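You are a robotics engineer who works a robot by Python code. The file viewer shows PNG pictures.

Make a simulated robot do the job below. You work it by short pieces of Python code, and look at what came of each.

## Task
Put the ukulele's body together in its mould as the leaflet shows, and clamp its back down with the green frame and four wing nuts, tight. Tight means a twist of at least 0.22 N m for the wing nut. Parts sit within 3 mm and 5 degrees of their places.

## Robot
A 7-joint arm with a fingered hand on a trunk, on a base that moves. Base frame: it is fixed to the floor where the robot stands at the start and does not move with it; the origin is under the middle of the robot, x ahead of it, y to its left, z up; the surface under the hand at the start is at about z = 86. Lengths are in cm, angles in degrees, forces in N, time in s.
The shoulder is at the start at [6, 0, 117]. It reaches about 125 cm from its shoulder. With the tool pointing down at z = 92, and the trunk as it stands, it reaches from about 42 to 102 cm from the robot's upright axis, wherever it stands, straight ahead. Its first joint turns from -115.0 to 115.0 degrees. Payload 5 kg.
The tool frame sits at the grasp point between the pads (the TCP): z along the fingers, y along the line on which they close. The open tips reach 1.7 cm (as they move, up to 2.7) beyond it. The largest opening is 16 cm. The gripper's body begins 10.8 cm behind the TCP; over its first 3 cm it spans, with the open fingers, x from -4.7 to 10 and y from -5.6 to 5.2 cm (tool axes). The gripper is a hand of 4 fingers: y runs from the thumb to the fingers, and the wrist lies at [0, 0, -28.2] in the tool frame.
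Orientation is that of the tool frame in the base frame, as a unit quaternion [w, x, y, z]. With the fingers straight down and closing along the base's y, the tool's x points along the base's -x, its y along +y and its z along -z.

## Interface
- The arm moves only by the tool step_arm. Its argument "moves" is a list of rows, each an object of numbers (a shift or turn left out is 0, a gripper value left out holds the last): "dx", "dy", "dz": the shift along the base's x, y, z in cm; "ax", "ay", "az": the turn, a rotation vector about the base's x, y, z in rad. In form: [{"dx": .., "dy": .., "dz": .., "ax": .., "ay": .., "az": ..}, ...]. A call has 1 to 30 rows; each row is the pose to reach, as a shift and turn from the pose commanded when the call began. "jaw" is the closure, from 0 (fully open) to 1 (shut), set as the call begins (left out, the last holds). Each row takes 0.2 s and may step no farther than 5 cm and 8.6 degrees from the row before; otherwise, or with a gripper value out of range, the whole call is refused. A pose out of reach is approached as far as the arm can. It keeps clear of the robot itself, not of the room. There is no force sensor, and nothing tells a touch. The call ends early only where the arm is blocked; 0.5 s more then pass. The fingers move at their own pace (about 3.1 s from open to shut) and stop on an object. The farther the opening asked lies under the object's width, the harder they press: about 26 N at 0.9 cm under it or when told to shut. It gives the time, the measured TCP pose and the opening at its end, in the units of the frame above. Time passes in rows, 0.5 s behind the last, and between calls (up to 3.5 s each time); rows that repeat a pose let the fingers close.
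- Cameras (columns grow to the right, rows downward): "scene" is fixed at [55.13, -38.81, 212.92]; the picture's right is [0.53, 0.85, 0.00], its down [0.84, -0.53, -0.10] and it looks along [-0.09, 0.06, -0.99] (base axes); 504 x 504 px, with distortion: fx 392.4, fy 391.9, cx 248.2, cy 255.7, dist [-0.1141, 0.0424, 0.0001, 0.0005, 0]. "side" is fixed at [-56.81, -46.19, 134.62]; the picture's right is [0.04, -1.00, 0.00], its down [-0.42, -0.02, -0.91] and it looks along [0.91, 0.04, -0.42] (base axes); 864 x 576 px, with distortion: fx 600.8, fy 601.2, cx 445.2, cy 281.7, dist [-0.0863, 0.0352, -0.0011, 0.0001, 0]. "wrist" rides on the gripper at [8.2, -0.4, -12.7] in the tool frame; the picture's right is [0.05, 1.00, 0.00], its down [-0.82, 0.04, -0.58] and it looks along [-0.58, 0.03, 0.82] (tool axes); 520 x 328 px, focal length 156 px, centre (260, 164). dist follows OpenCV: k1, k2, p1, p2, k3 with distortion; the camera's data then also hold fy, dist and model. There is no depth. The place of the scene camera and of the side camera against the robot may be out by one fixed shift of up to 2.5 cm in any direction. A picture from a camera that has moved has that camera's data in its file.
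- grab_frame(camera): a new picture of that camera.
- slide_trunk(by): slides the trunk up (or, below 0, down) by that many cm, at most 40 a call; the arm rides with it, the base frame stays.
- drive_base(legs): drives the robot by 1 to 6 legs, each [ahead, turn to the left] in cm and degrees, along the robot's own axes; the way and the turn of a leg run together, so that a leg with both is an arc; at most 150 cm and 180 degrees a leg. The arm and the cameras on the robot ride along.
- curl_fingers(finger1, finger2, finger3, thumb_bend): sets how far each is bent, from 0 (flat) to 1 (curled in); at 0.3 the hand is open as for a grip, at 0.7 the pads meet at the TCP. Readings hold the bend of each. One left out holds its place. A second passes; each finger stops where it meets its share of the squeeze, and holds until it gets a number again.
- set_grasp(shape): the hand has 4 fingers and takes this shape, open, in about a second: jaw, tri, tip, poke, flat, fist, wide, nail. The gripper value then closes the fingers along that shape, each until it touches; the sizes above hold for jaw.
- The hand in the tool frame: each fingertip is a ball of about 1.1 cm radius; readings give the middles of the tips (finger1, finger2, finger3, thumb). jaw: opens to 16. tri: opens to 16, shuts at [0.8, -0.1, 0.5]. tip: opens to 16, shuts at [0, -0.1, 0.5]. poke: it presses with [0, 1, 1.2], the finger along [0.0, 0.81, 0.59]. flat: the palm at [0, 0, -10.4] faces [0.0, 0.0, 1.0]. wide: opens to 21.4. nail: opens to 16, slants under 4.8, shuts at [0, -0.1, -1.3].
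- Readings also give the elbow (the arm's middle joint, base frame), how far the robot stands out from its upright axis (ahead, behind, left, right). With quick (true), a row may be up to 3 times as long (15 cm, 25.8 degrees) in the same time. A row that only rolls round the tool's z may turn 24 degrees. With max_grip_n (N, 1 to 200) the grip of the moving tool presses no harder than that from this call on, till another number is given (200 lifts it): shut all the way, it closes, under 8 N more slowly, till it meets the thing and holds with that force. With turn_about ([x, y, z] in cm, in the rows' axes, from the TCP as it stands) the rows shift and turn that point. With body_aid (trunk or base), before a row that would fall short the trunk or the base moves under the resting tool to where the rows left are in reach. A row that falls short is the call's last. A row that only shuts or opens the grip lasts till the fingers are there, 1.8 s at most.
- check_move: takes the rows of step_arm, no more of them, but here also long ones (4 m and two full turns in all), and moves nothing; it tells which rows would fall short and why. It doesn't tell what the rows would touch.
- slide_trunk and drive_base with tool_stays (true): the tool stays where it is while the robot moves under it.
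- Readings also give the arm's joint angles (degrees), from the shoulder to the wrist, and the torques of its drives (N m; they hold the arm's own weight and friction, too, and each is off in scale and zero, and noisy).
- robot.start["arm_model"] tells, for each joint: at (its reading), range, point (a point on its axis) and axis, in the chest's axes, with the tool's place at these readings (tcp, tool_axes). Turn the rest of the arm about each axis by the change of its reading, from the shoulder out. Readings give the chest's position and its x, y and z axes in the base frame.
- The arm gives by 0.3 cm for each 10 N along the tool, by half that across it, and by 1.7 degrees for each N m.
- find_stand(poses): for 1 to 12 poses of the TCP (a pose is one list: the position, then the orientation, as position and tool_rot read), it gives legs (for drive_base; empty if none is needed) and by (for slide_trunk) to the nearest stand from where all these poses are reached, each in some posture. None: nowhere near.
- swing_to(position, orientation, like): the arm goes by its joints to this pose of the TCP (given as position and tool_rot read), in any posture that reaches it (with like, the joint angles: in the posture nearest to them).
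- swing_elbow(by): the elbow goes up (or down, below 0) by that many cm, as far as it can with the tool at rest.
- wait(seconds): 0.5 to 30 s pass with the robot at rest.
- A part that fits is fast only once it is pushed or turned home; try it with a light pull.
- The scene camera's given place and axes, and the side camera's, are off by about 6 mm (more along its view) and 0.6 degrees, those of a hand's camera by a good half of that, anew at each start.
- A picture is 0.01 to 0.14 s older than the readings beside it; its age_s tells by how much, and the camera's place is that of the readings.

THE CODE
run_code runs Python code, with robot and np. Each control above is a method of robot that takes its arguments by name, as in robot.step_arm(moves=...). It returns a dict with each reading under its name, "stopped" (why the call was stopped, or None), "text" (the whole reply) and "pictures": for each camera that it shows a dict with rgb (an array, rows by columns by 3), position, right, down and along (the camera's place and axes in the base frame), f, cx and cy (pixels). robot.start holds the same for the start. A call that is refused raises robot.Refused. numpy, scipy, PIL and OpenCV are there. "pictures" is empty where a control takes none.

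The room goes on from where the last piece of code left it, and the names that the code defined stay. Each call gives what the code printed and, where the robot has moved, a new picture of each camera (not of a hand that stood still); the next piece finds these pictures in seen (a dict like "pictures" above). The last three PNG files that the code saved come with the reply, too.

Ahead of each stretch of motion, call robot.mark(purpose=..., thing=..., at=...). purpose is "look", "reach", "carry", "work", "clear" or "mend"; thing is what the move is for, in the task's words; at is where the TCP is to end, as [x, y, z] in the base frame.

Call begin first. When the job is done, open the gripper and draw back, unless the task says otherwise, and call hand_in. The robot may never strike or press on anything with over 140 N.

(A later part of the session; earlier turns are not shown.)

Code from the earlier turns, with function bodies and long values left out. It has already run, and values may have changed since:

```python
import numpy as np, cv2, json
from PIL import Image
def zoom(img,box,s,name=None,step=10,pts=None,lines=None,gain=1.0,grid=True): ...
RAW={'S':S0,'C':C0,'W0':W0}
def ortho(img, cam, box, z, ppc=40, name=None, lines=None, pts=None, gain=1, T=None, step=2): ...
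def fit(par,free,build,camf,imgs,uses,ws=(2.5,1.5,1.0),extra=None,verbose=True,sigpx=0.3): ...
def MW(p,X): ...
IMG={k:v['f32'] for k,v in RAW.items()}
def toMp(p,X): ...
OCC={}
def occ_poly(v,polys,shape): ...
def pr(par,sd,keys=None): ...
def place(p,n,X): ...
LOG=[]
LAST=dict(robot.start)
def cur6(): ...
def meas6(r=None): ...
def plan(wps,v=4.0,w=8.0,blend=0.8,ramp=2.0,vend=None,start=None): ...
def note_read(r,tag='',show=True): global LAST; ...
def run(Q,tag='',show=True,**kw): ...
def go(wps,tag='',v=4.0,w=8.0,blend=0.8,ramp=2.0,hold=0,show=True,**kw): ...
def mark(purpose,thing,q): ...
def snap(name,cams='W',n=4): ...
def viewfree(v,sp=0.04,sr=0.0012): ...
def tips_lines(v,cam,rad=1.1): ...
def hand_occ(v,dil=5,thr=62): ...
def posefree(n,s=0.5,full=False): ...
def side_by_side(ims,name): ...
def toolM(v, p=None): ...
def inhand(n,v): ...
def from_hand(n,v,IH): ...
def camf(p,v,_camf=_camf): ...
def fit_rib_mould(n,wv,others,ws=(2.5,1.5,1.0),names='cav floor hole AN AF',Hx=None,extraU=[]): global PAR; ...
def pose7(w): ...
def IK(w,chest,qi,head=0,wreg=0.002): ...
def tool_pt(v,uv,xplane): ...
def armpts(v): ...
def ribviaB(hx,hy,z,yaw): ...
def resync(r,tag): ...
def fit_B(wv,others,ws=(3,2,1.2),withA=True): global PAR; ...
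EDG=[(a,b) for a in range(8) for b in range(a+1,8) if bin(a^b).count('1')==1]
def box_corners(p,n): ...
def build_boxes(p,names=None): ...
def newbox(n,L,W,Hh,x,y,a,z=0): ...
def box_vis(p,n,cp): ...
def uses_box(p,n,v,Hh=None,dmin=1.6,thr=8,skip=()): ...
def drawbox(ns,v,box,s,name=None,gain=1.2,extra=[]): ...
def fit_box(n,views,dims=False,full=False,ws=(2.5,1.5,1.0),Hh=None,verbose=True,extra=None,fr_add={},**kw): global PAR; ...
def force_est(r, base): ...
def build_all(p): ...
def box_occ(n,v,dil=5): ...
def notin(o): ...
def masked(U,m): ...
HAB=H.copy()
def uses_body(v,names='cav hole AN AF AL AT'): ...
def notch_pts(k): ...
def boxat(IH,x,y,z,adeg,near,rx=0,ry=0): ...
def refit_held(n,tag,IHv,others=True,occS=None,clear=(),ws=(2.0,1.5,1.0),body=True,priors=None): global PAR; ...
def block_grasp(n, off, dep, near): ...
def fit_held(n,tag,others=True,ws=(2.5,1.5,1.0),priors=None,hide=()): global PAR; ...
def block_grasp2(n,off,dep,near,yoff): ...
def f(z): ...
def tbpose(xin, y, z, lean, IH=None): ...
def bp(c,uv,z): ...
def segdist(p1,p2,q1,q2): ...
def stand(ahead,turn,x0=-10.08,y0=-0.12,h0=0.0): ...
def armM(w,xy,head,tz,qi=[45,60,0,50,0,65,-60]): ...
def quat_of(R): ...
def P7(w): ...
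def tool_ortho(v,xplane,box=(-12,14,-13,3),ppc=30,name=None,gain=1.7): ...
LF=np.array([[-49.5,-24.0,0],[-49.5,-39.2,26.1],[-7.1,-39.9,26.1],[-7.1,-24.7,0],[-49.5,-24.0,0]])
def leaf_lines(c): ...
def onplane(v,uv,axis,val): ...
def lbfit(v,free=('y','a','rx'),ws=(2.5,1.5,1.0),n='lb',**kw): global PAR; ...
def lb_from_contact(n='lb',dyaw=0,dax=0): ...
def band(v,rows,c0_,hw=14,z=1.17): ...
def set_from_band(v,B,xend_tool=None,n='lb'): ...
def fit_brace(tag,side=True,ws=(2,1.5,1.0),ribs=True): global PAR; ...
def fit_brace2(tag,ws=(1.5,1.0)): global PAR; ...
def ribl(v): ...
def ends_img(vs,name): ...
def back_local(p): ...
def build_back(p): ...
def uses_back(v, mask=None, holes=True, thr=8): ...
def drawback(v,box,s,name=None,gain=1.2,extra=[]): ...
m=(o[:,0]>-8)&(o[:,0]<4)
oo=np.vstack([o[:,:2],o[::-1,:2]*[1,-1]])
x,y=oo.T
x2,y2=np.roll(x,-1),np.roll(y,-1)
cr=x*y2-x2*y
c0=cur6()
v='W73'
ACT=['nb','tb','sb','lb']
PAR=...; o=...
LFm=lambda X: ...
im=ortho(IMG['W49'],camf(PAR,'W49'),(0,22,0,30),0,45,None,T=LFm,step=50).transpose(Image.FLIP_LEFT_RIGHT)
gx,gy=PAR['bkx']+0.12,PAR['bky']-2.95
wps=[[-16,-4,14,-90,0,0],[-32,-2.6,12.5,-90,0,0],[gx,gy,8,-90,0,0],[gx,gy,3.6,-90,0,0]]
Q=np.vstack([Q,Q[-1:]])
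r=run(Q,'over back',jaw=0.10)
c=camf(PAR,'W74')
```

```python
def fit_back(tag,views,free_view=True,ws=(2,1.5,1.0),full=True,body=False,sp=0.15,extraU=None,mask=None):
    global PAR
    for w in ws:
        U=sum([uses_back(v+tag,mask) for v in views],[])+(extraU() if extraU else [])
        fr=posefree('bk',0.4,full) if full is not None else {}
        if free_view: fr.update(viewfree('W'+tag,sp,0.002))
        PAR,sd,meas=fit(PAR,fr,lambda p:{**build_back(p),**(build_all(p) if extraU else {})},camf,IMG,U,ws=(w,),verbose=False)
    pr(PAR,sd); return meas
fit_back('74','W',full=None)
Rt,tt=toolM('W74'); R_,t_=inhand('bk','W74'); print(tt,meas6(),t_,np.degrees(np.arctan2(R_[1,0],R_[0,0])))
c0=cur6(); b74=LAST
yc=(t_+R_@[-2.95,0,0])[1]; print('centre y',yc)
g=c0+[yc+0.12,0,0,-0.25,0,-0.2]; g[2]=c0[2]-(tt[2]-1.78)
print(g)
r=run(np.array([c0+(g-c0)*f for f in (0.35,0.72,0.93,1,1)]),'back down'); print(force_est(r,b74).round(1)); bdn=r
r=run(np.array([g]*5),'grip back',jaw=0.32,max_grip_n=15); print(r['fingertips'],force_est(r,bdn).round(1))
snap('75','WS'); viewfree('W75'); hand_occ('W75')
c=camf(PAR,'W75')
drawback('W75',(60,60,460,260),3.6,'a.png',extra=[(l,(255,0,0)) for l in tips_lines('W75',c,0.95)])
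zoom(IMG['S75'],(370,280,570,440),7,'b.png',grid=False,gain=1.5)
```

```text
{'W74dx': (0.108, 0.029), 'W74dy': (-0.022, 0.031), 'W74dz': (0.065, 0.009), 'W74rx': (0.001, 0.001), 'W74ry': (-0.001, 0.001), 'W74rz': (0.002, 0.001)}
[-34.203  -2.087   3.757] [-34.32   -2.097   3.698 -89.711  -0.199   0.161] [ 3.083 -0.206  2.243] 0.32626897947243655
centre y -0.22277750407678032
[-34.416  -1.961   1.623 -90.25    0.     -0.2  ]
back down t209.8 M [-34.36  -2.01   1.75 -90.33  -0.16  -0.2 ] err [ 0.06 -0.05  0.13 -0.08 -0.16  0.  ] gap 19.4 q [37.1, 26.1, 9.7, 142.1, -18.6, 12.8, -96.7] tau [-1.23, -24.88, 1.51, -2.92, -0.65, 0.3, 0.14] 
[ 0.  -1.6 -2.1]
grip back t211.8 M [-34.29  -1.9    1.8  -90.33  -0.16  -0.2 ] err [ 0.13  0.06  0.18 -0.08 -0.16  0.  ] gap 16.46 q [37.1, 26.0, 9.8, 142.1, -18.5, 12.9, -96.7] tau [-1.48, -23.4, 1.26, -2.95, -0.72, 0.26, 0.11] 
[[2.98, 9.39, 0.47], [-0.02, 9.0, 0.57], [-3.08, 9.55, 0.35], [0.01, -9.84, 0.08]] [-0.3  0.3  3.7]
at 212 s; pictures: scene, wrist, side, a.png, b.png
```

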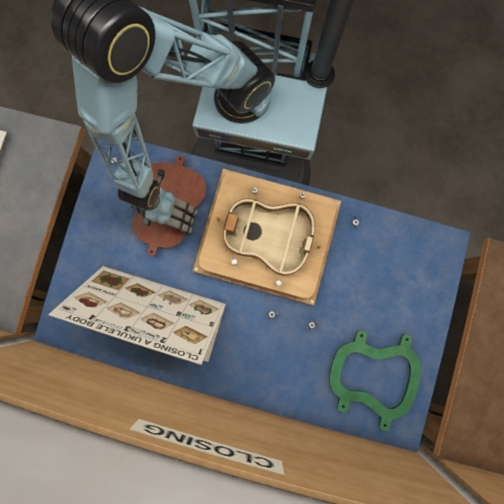

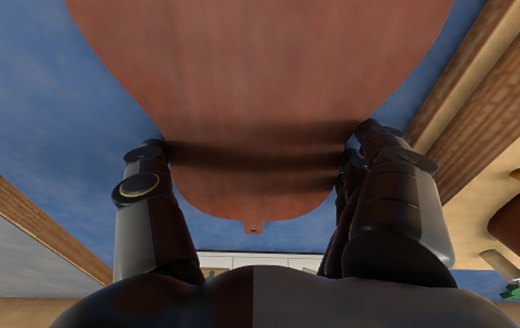

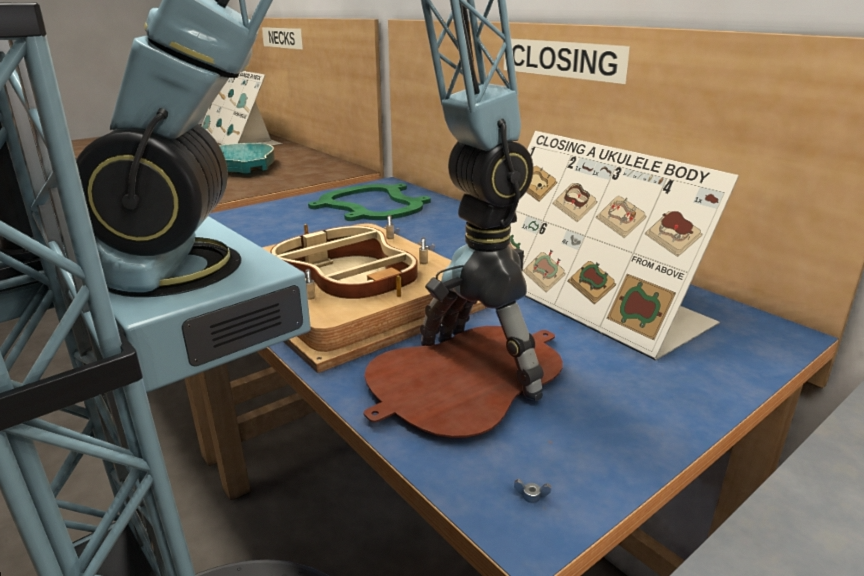

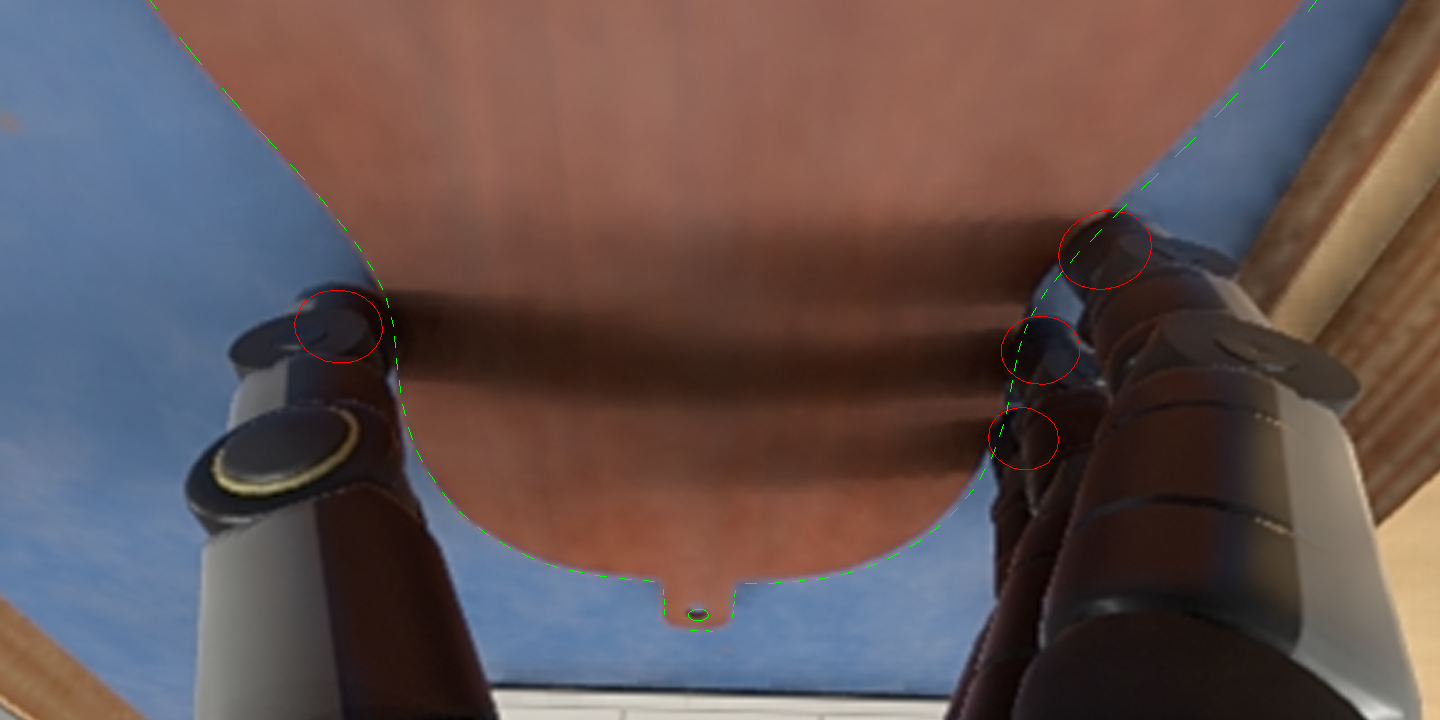

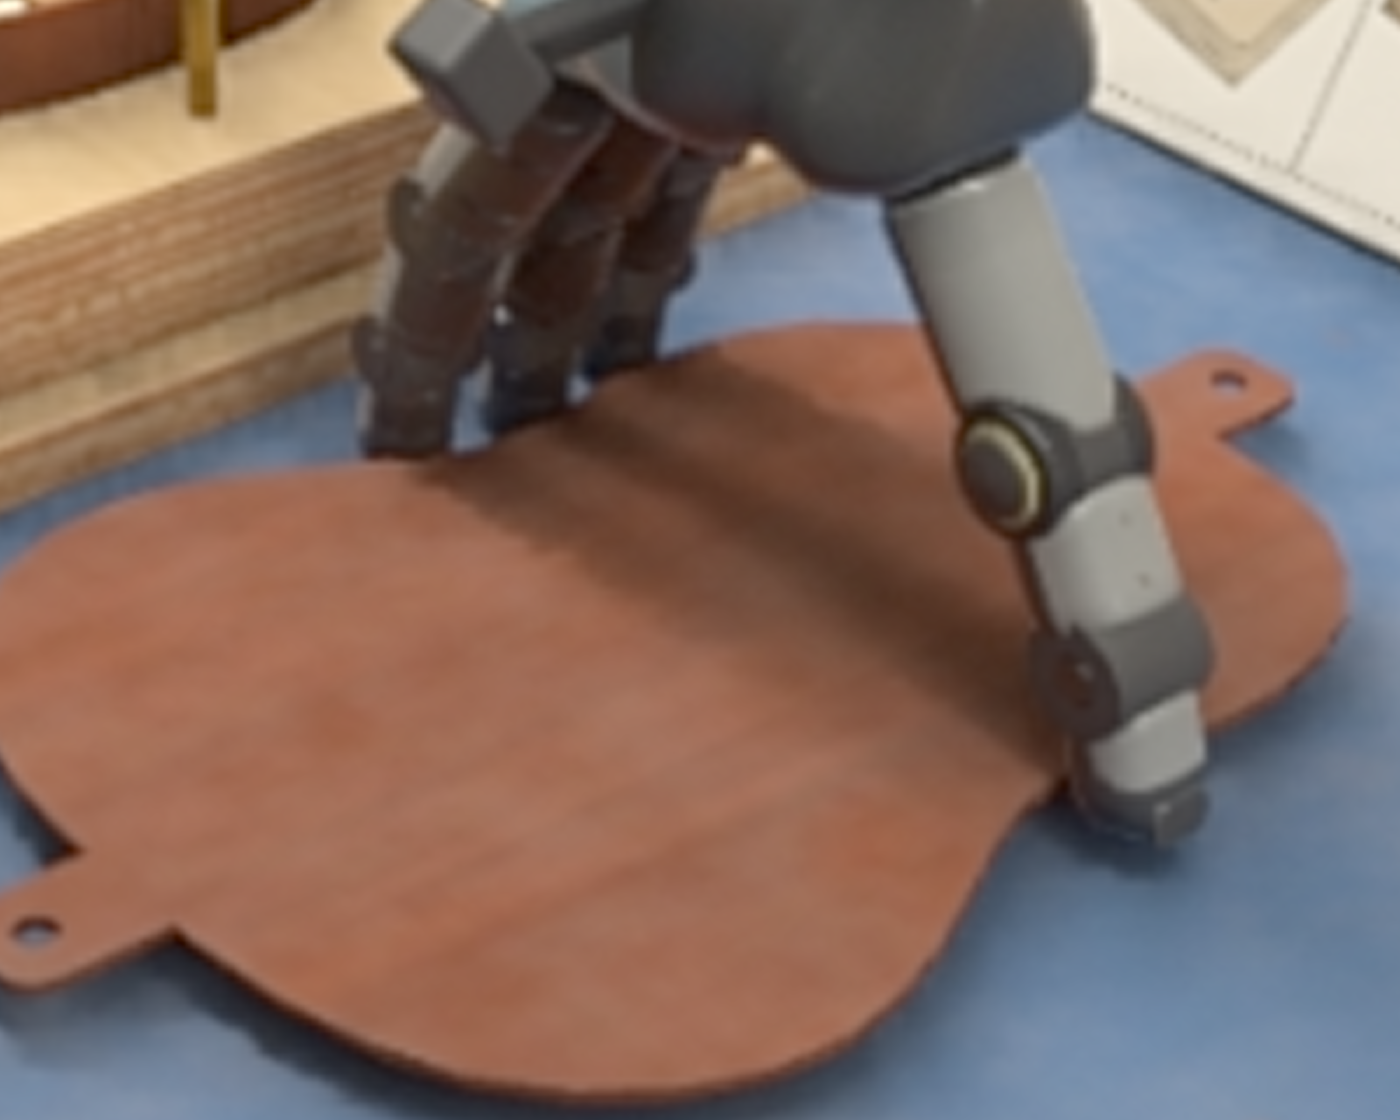

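```python
fit_back('75','WS',ws=(3,2,1.0)); IHbk=inhand('bk','W75'); print(IHbk)
mark('carry','back',[-2.95,0,8.8])
c0=cur6()
r=run(np.array([c0+[0,0,z,0,0,0] for z in (0.25,0.7,1.2,1.6,1.8)]),'lift back'); print(r['fingertips'],force_est(r,bdn).round(1))
snap('76','WS'); viewfree('W76'); hand_occ('W76')
from_hand('bk','W76',IHbk)
drawback('W76',(40,0,480,260),3.2,'a.png')
drawback('S76',(355,290,575,445),6,'b.png',gain=1.5)
```

```text
{'bkx': (-34.556, 0.031), 'bky': (0.948, 0.028), 'bka': (1.575, 0.001), 'bkz': (1.503, 0.028), 'bkrx': (0.002, 0.001), 'bkry': (-0.0, 0.001), 'W75dx': (0.146, 0.049), 'W75dy': (-0.109, 0.034), 'W75dz': (0.076, 0.031), 'W75rx': (-0.0, 0.001), 'W75ry': (-0.001, 0.002), 'W75rz': (-0.0, 0.001)}
(array([[ 1.   , -0.009, -0.001],
       [-0.009, -1.   ,  0.005],
       [-0.001, -0.005, -1.   ]]), array([ 3.075, -0.366,  0.379]))
lift back t213.3 M [-34.29  -1.99   3.26 -90.12  -0.26   0.01] err [ 0.13 -0.03 -0.16  0.13 -0.26  0.21] gap 14.78 q [38.6, 23.8, 11.5, 142.1, -17.7, 15.2, -97.5] tau [-0.08, -23.08, 1.99, -4.25, -0.58, 0.57, 0.19] 
[[3.01, 7.86, 0.87], [0.01, 7.7, 0.84], [-3.01, 7.86, 0.88], [0.02, -7.53, 0.87]] [0.1 1.1 2. ]
at 213 s; pictures: scene, wrist, side, a.png, b.png
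```

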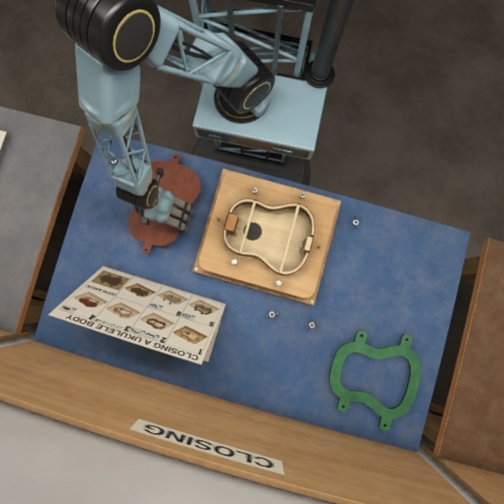

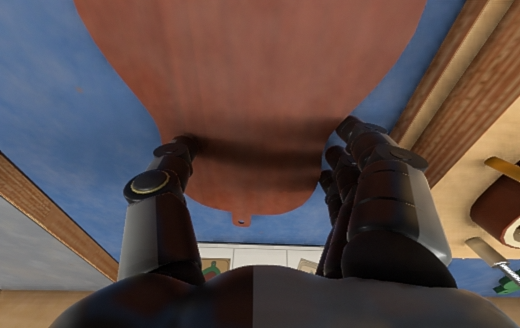

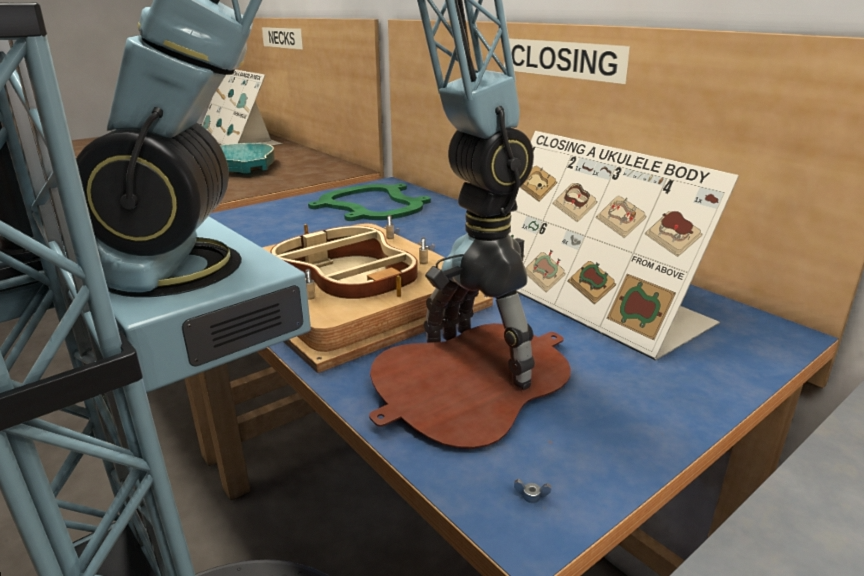

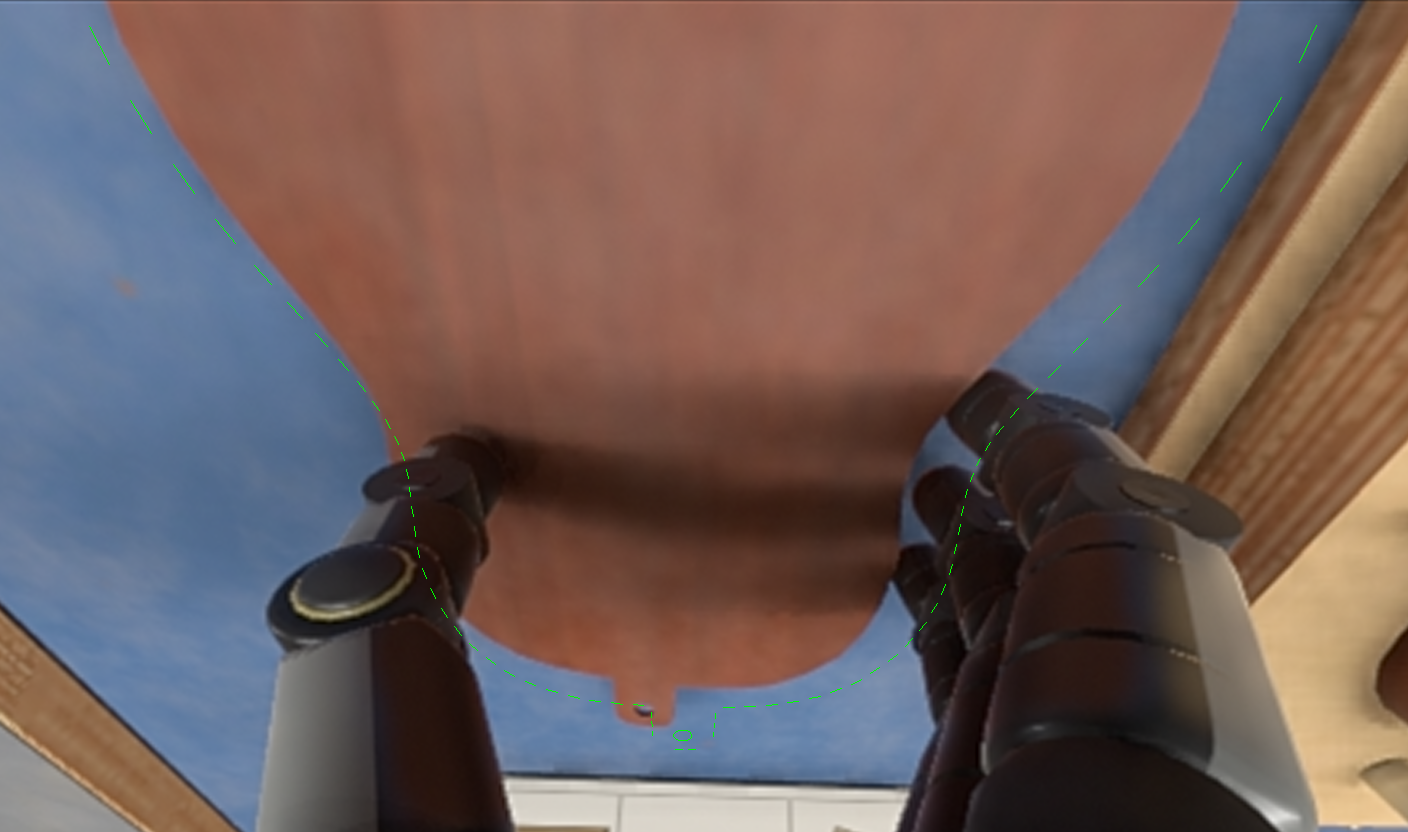

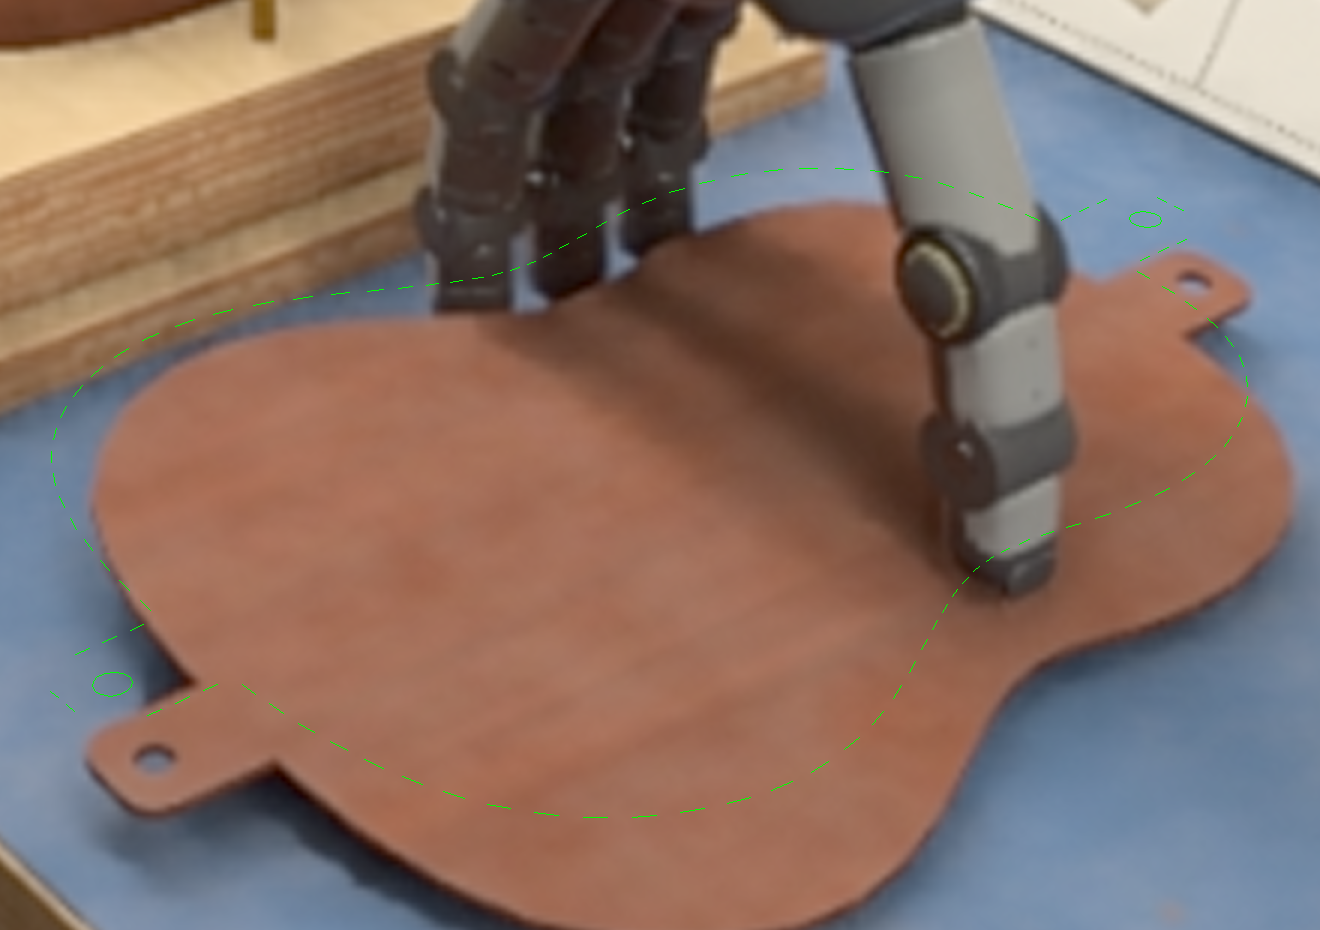

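```python
PAR.update(bkx=-36.1,bky=0.9,bkz=1.5,bka=np.radians(90),bkrx=0,bkry=0)
occ_poly('S76',[[(420,240),(540,240),(540,395),(505,395),(505,320),(475,335),(425,345)]],IMG['S76'].shape)
fit_back('76','WS',ws=(5,3,2,1.0)); print(inhand('bk','W76'))
drawback('W76',(40,0,480,260),3.2,'a.png')
drawback('S76',(355,290,585,455),6,'b.png',gain=1.5)
a=zoom(IMG['S75'],(505,355,560,415),13,grid=False,gain=1.7); b=zoom(IMG['S74'],(515,340,570,400),13,grid=False,gain=1.7)
side_by_side([a,b],'c.png')
```

```text
{'bkx': (-36.147, 0.029), 'bky': (0.983, 0.027), 'bka': (1.564, 0.001), 'bkz': (1.85, 0.027), 'bkrx': (-0.101, 0.001), 'bkry': (0.0, 0.001), 'W76dx': (0.168, 0.045), 'W76dy': (-0.043, 0.035), 'W76dz': (0.078, 0.03), 'W76rx': (0.0, 0.001), 'W76ry': (-0.001, 0.002), 'W76rz': (0.001, 0.001)}
(array([[ 1.   ,  0.004, -0.   ],
       [ 0.004, -0.995, -0.098],
       [-0.001,  0.098, -0.995]]), array([ 3.139, -2.021,  1.571]))
at 213 s; pictures: a.png, b.png, c.png
```

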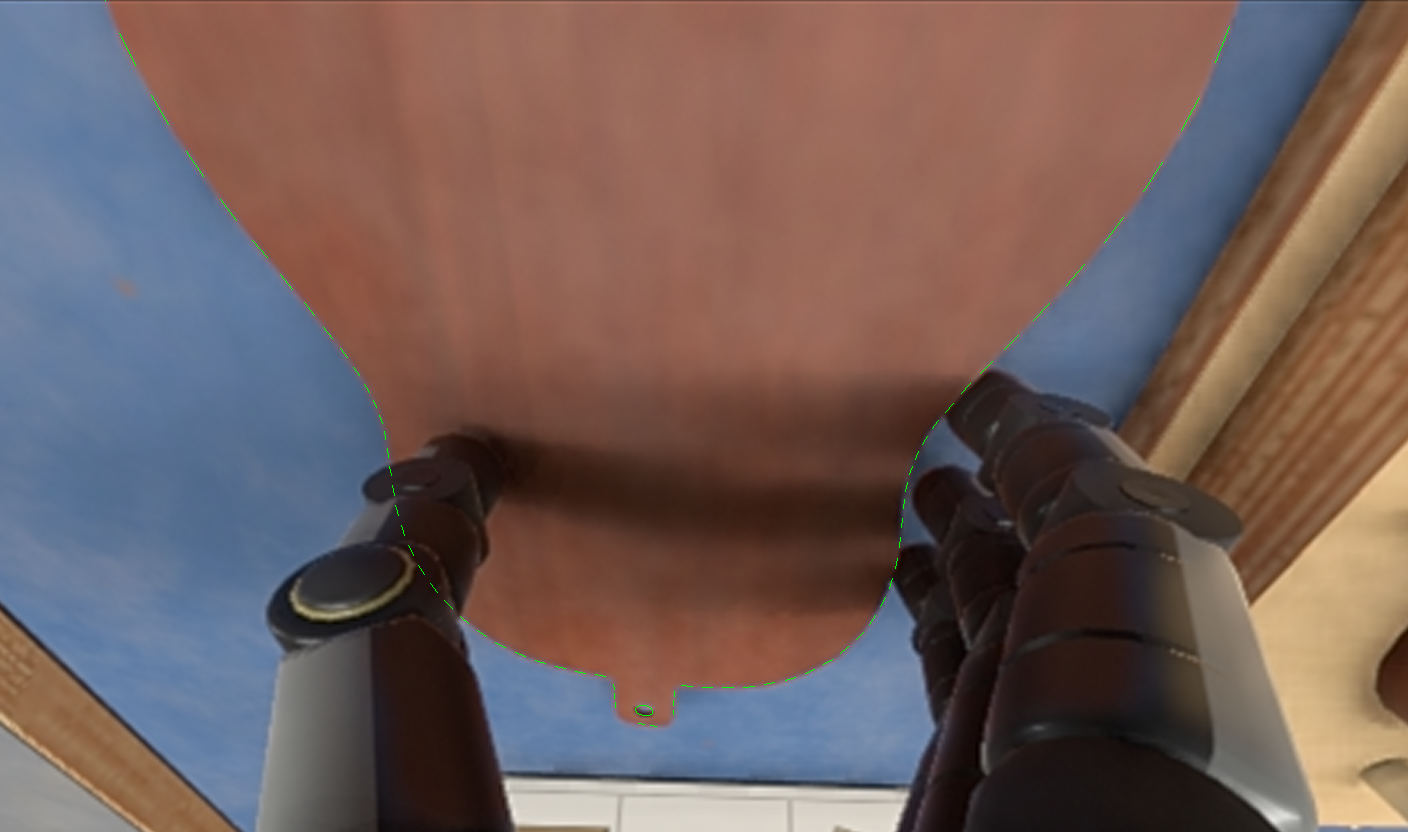

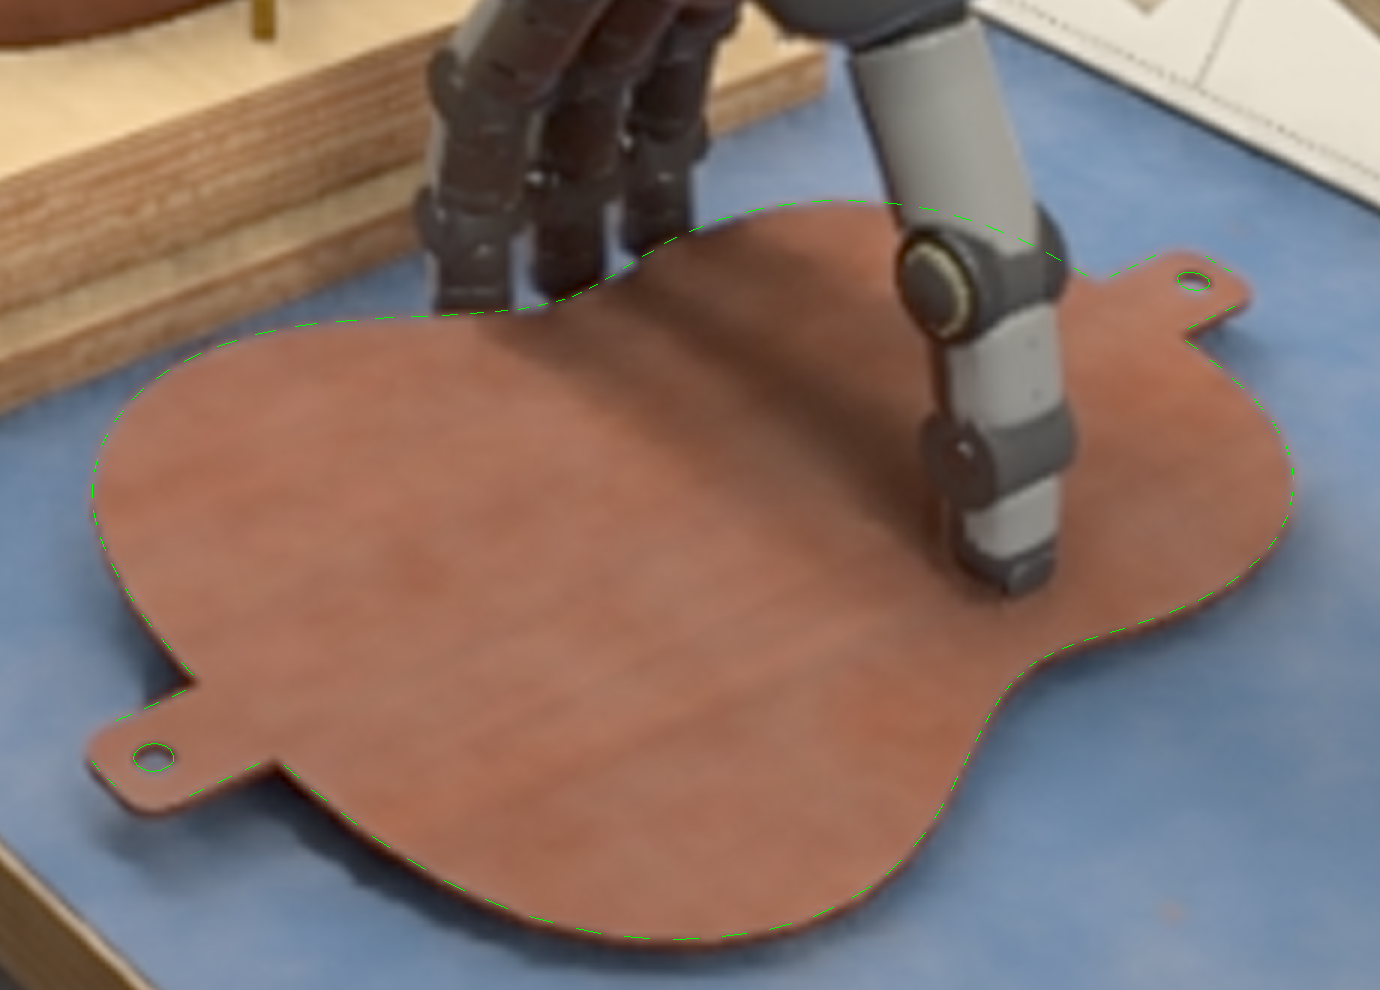

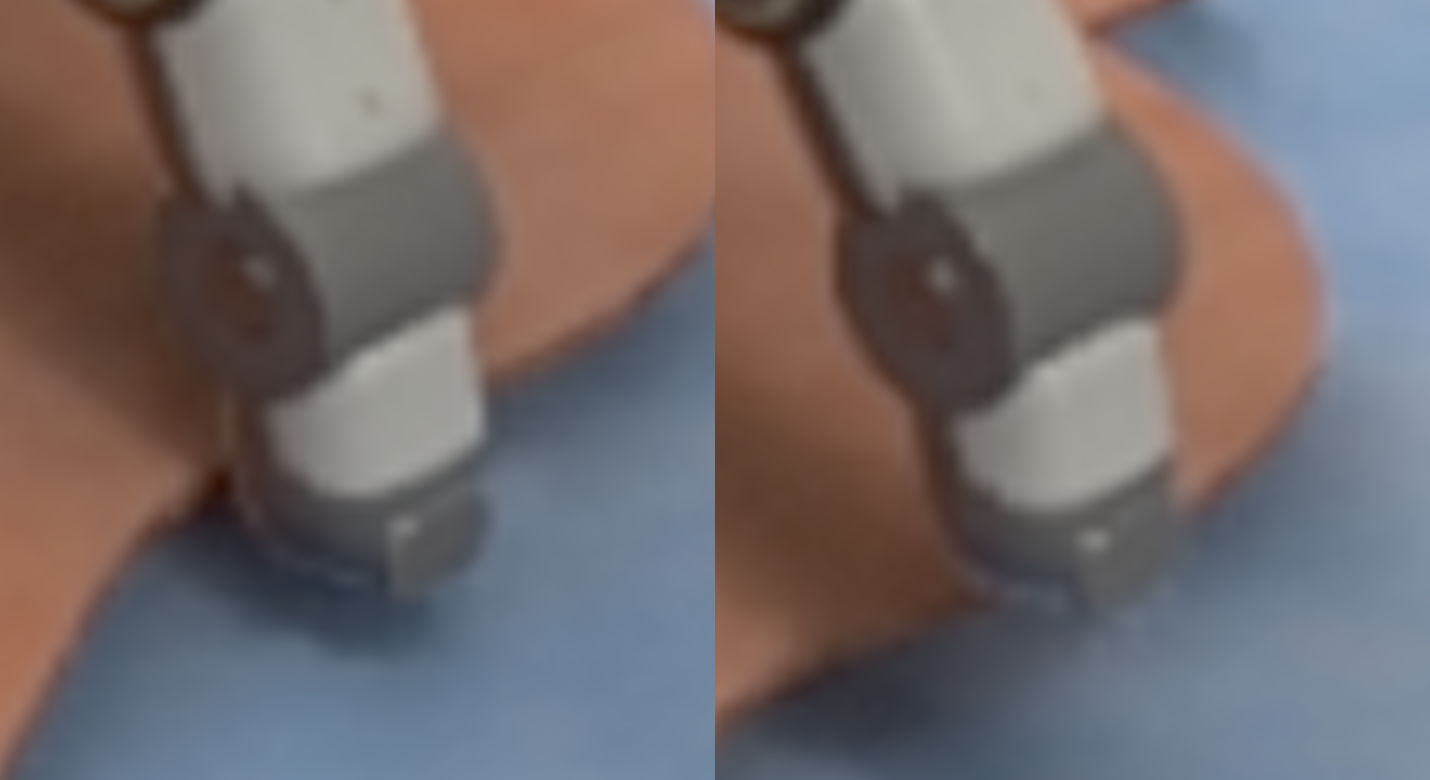

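```python
ims=[tool_ortho(v,1.25,(-13,-4,-8,3),42,gain=2.0) for v in ('W74','W75','W76')]
side_by_side(ims,'a.png')
ims=[tool_ortho(v,3.95,(4,13,-8,3),42,gain=2.0) for v in ('W74','W75','W76')]
side_by_side(ims,'b.png')
for v in ('W74','W75','W76'): print(RAW[v]['read']['fingertips'],RAW[v]['read']['bend'])
```

```text
[[2.96, 10.73, -0.43], [-0.06, 10.74, -0.38], [-3.06, 10.6, -0.41], [-0.02, -10.9, -0.67]] [0.18, 0.18, 0.18, 0.02]
[[2.98, 9.39, 0.47], [-0.02, 9.0, 0.57], [-3.08, 9.55, 0.35], [0.01, -9.84, 0.08]] [0.28, 0.3, 0.27, 0.28]
[[3.01, 7.86, 0.87], [0.01, 7.7, 0.84], [-3.01, 7.86, 0.88], [0.02, -7.53, 0.87]] [0.36, 0.36, 0.36, 0.33]
at 213 s; pictures: a.png, b.png
```

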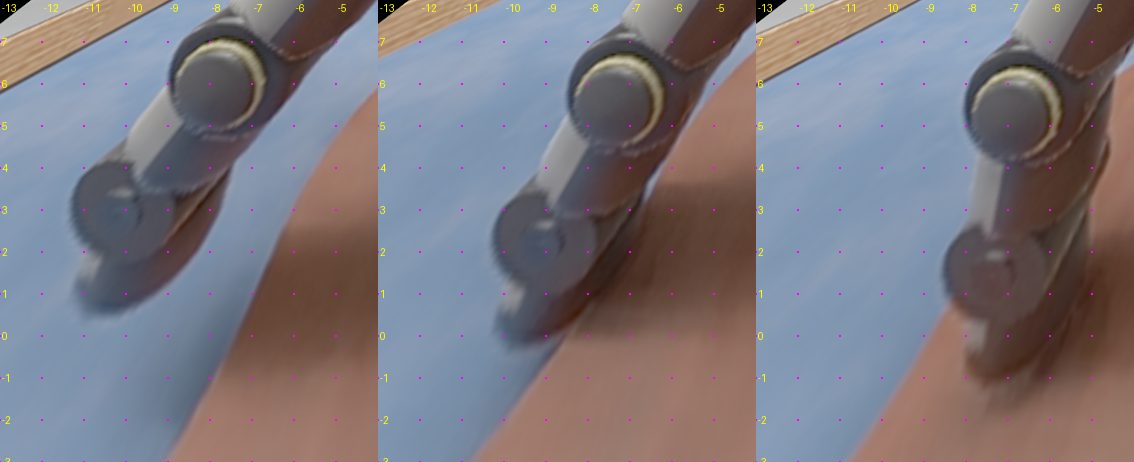

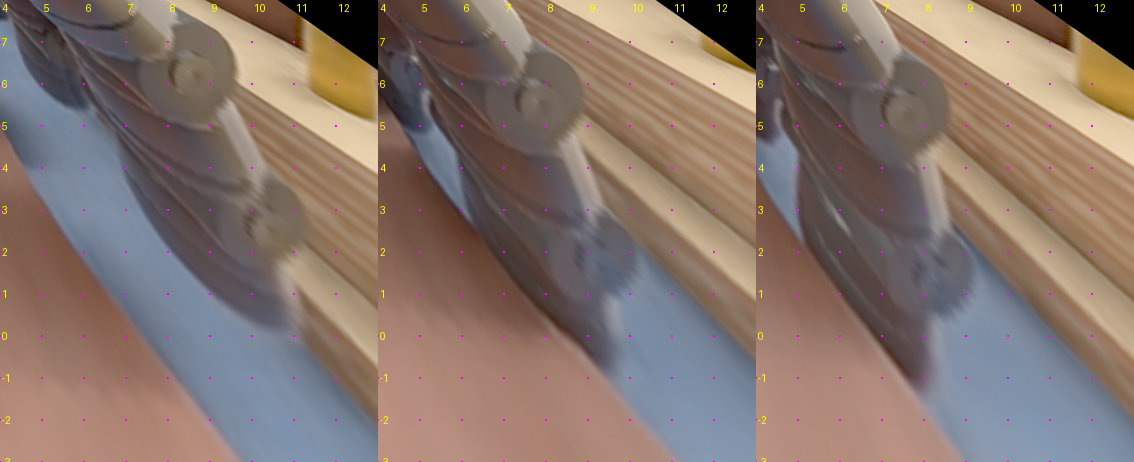

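```python
mark('mend','back',[-36.0,-1.5,1.5])
c0=cur6()
Q=np.array([c0+[0,0,0.1,0,0,0],c0+[0,0,0.2,0,0,0],c0+[0,0,0.3,0,0,0],c0+[-0.3,0.1,0.3,0,0,-0.2],c0+[-0.8,0.25,0.2,0,0,-0.5],c0+[-1.3,0.4,0.0,0,0,-0.8],c0+[-1.6,0.5,-0.2,0,0,-1.1],c0+[-1.7,0.5,-0.3,0,0,-1.2]])
r=run(Q,'reopen',jaw=0.08); print(r['fingertips'])
snap('77','WS'); viewfree('W77'); hand_occ('W77'); OCC['S77']=cv2.dilate(OCC['S76'],np.ones((9,9),np.uint8)); OCC['S77'][300:400,520:560]=1
PAR.update(bkx=-36.1,bkz=1.5,bkrx=0.0)
fit_back('77','WS',ws=(4,3,2,1.0)); print(inhand('bk','W77')); print(toolM('W77')[1],meas6())
drawback('W77',(40,0,480,260),3.2,'a.png')
drawback('S77',(355,290,585,455),6,'b.png',gain=1.5)
```

```text
reopen t215.3 M [-36.02  -1.41   3.   -90.33   0.26  -1.14] err [ 0.1   0.05 -0.12 -0.08  0.26  0.26] gap 19.48 q [43.6, 24.8, 13.6, 141.2, -17.0, 16.1, -101.3] tau [-0.8, -24.55, 1.84, -4.24, -0.71, 0.35, 0.26] 
[[3.01, 10.87, -0.55], [0.04, 10.9, -0.62], [-3.01, 10.92, -0.62], [0.01, -11.06, -0.81]]
{'bkx': (-36.416, 0.03), 'bky': (1.039, 0.027), 'bka': (1.556, 0.001), 'bkz': (1.467, 0.028), 'bkrx': (0.002, 0.001), 'bkry': (0.0, 0.001), 'W77dx': (0.07, 0.046), 'W77dy': (-0.139, 0.03), 'W77dz': (-0.074, 0.03), 'W77rx': (0.0, 0.001), 'W77ry': (-0.001, 0.002), 'W77rz': (-0.001, 0.001)}
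(array([[ 1.   ,  0.011,  0.004],
       [ 0.011, -1.   ,  0.023],
       [ 0.004, -0.023, -1.   ]]), array([ 2.713, -0.623,  1.661]))
[-35.838  -1.682   3.132] [-36.019  -1.406   2.998 -90.327   0.258  -1.139]
at 215 s; pictures: scene, wrist, side, a.png, b.png
```

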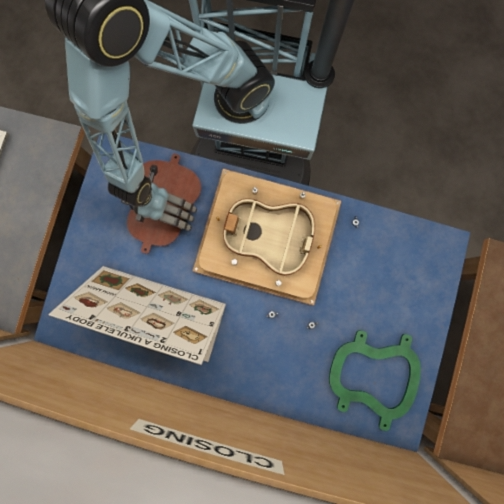

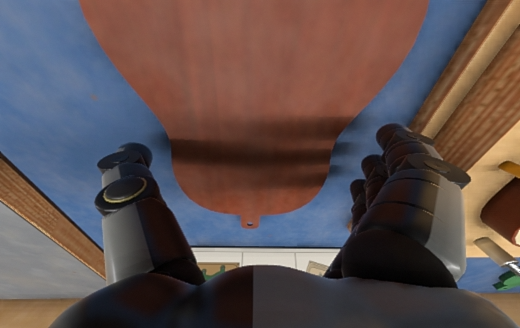

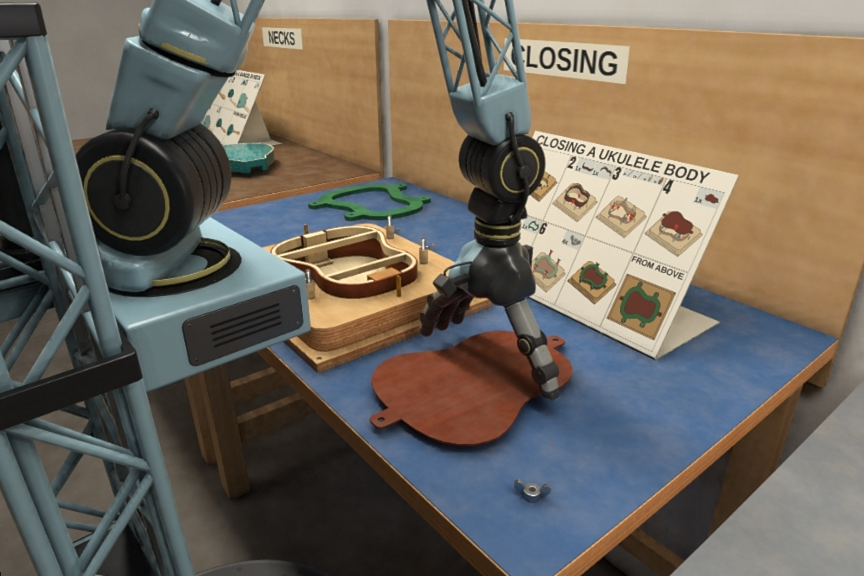

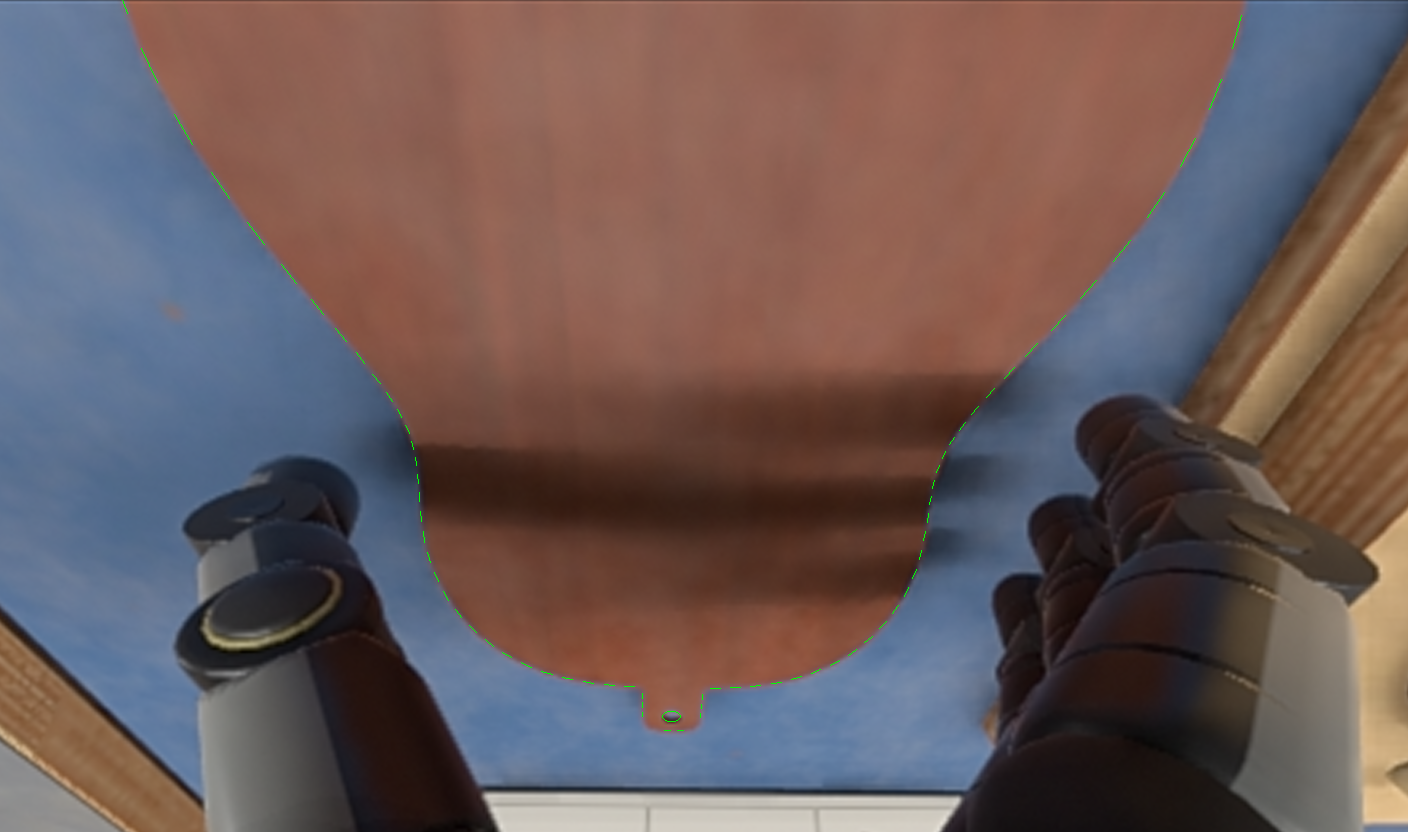

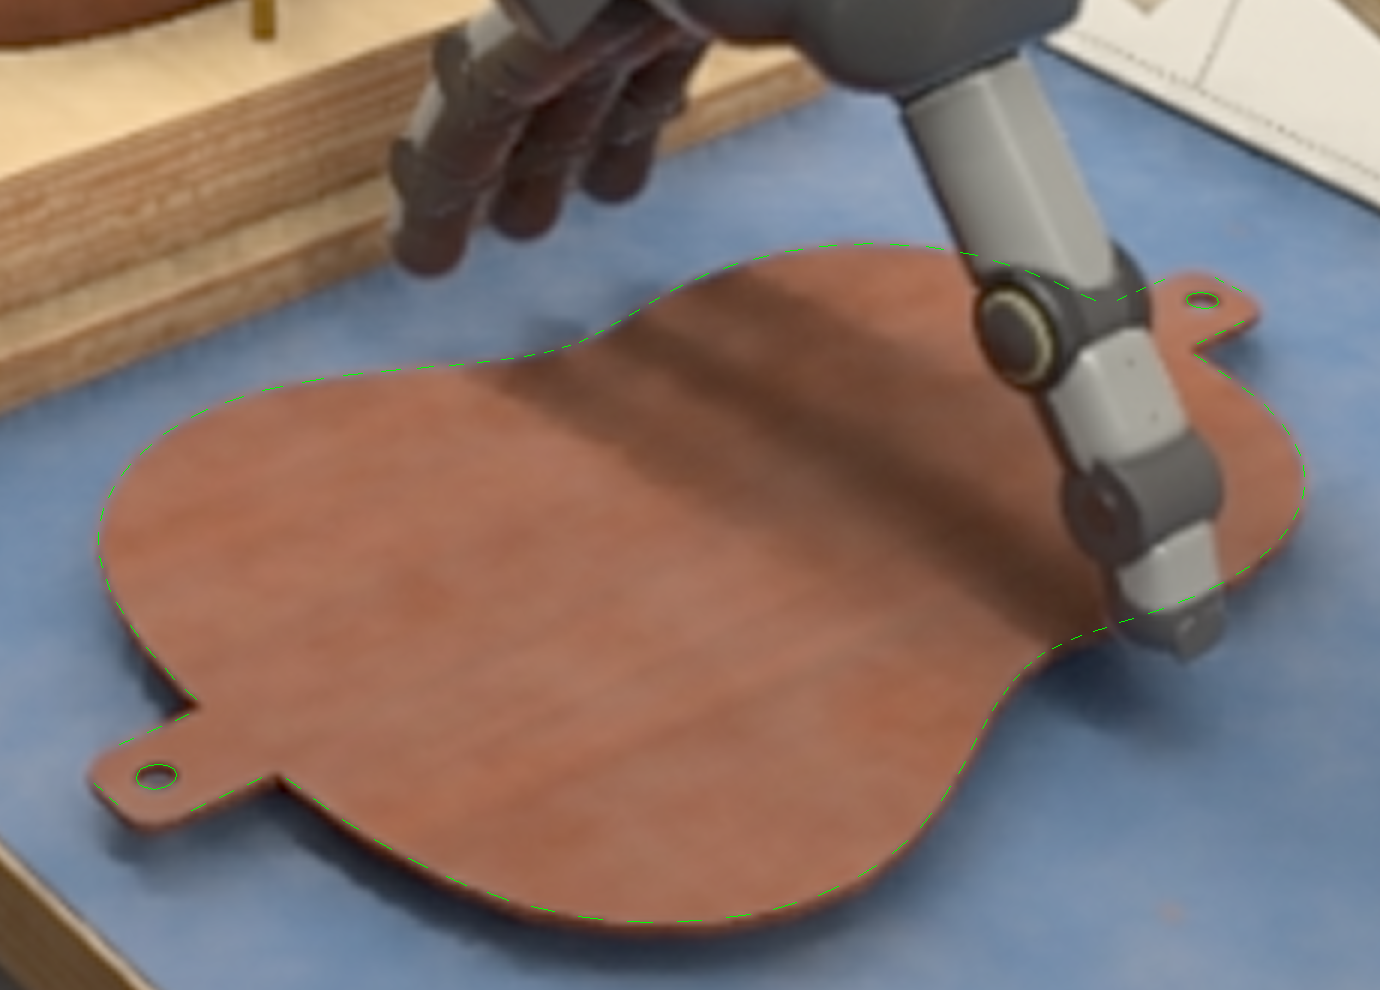

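```python
c0=cur6(); b77=LAST
g=c0+[-0.3,-0.28,-1.55,-0.65,-0.5,-0.3]; print(g)
r=run(np.array([c0+(g-c0)*f for f in (0.3,0.6,0.85,1,1)]),'deep1',jaw=0.165); print(force_est(r,b77).round(1),r['fingertips']); bd1=r
for k in range(3):
    g=g+[0,0,-0.17,0,0,0]
    r=run(np.array([g]),'deep'); f=force_est(r,bd1); print(f.round(1),r['fingertips'])
    if f[2]>2.5 and (meas6()-cur6())[2]>(meas6(bd1)-LOG[-2-k]['cmd'])[2]+0.05: break
snap('78','WS'); viewfree('W78'); hand_occ('W78'); OCC['S78']=OCC['S77']
fit_back('78','WS',ws=(3,2,1.0)); Rt,tt=toolM('W78'); print(inhand('bk','W78')[1],tt,(np.array(LAST['fingertips'])@Rt.T+tt).round(2))
a=zoom(IMG['S78'],(515,360,570,420),12,grid=False,gain=1.7); b=zoom(IMG['S78'],(415,305,485,365),12,grid=False,gain=1.7)
side_by_side([b,a],'c.png')
```

```text
[-36.416  -1.741   1.573 -90.9    -0.5    -1.7  ]
deep1 t216.6 M [-36.34  -1.69   1.62 -90.73  -0.38  -1.42] err [0.08 0.05 0.05 0.17 0.12 0.28] gap 17.92 q [42.9, 27.0, 12.2, 140.9, -17.8, 13.7, -100.6] tau [-1.62, -25.54, 2.8, -3.73, -0.62, 0.33, 0.26] 
[-0.4 -2.1 -2.8] [[3.01, 10.05, 0.1], [0.0, 9.9, 0.02], [-2.94, 9.89, 0.07], [-0.04, -10.1, -0.02]]
deep t217.2 M [-36.35  -1.75   1.41 -90.73  -0.38  -1.42] err [ 0.06 -0.01  0.01  0.17  0.12  0.28] gap 17.57 q [42.6, 27.2, 12.1, 140.8, -17.8, 13.6, -100.4] tau [-0.6, -24.26, 2.52, -4.07, -0.73, 0.25, 0.19] 
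[-0.1  1.6  3.5] [[3.01, 10.05, 0.1], [0.0, 10.04, 0.07], [-2.95, 10.02, 0.18], [-0.09, -10.19, -0.08]]
deep t217.7 M [-36.42  -1.75   1.31 -90.73  -0.38  -1.42] err [-0.   -0.01  0.08  0.17  0.12  0.28] gap 17.57 q [42.5, 27.4, 11.8, 140.9, -18.0, 13.3, -100.4] tau [-0.9, -24.34, 2.42, -4.63, -0.68, 0.43, 0.22] 
[0.1 1.5 2.3] [[3.01, 10.05, 0.1], [0.0, 10.04, 0.07], [-2.95, 10.02, 0.18], [-0.09, -10.19, -0.08]]
deep t218.2 M [-36.43  -1.83   1.12 -90.84  -0.36  -1.16] err [-0.02 -0.09  0.06  0.06  0.14  0.54] gap 17.58 q [41.9, 27.5, 11.2, 141.0, -18.3, 12.9, -100.1] tau [-0.1, -24.49, 1.06, -3.32, -0.65, 0.41, 0.27] 
[1.3 3.  3.9] [[3.01, 10.05, 0.1], [0.0, 10.04, 0.07], [-2.95, 10.02, 0.18], [-0.09, -10.19, -0.08]]
{'bkx': (-36.341, 0.029), 'bky': (1.045, 0.027), 'bka': (1.562, 0.001), 'bkz': (1.466, 0.028), 'bkrx': (0.001, 0.001), 'bkry': (0.001, 0.001), 'W78dx': (0.14, 0.048), 'W78dy': (0.007, 0.034), 'W78dz': (0.058, 0.031), 'W78rx': (-0.0, 0.001), 'W78ry': (-0.001, 0.002), 'W78rz': (-0.0, 0.001)}
[ 2.936 -0.135 -0.307] [-36.238  -1.895   1.179] [[-26.15   0.98   1.27]
 [-26.2   -2.02   1.32]
 [-26.26  -4.97   1.22]
 [-46.43  -1.85   1.05]]
at 218 s; pictures: scene, wrist, side, c.png
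```

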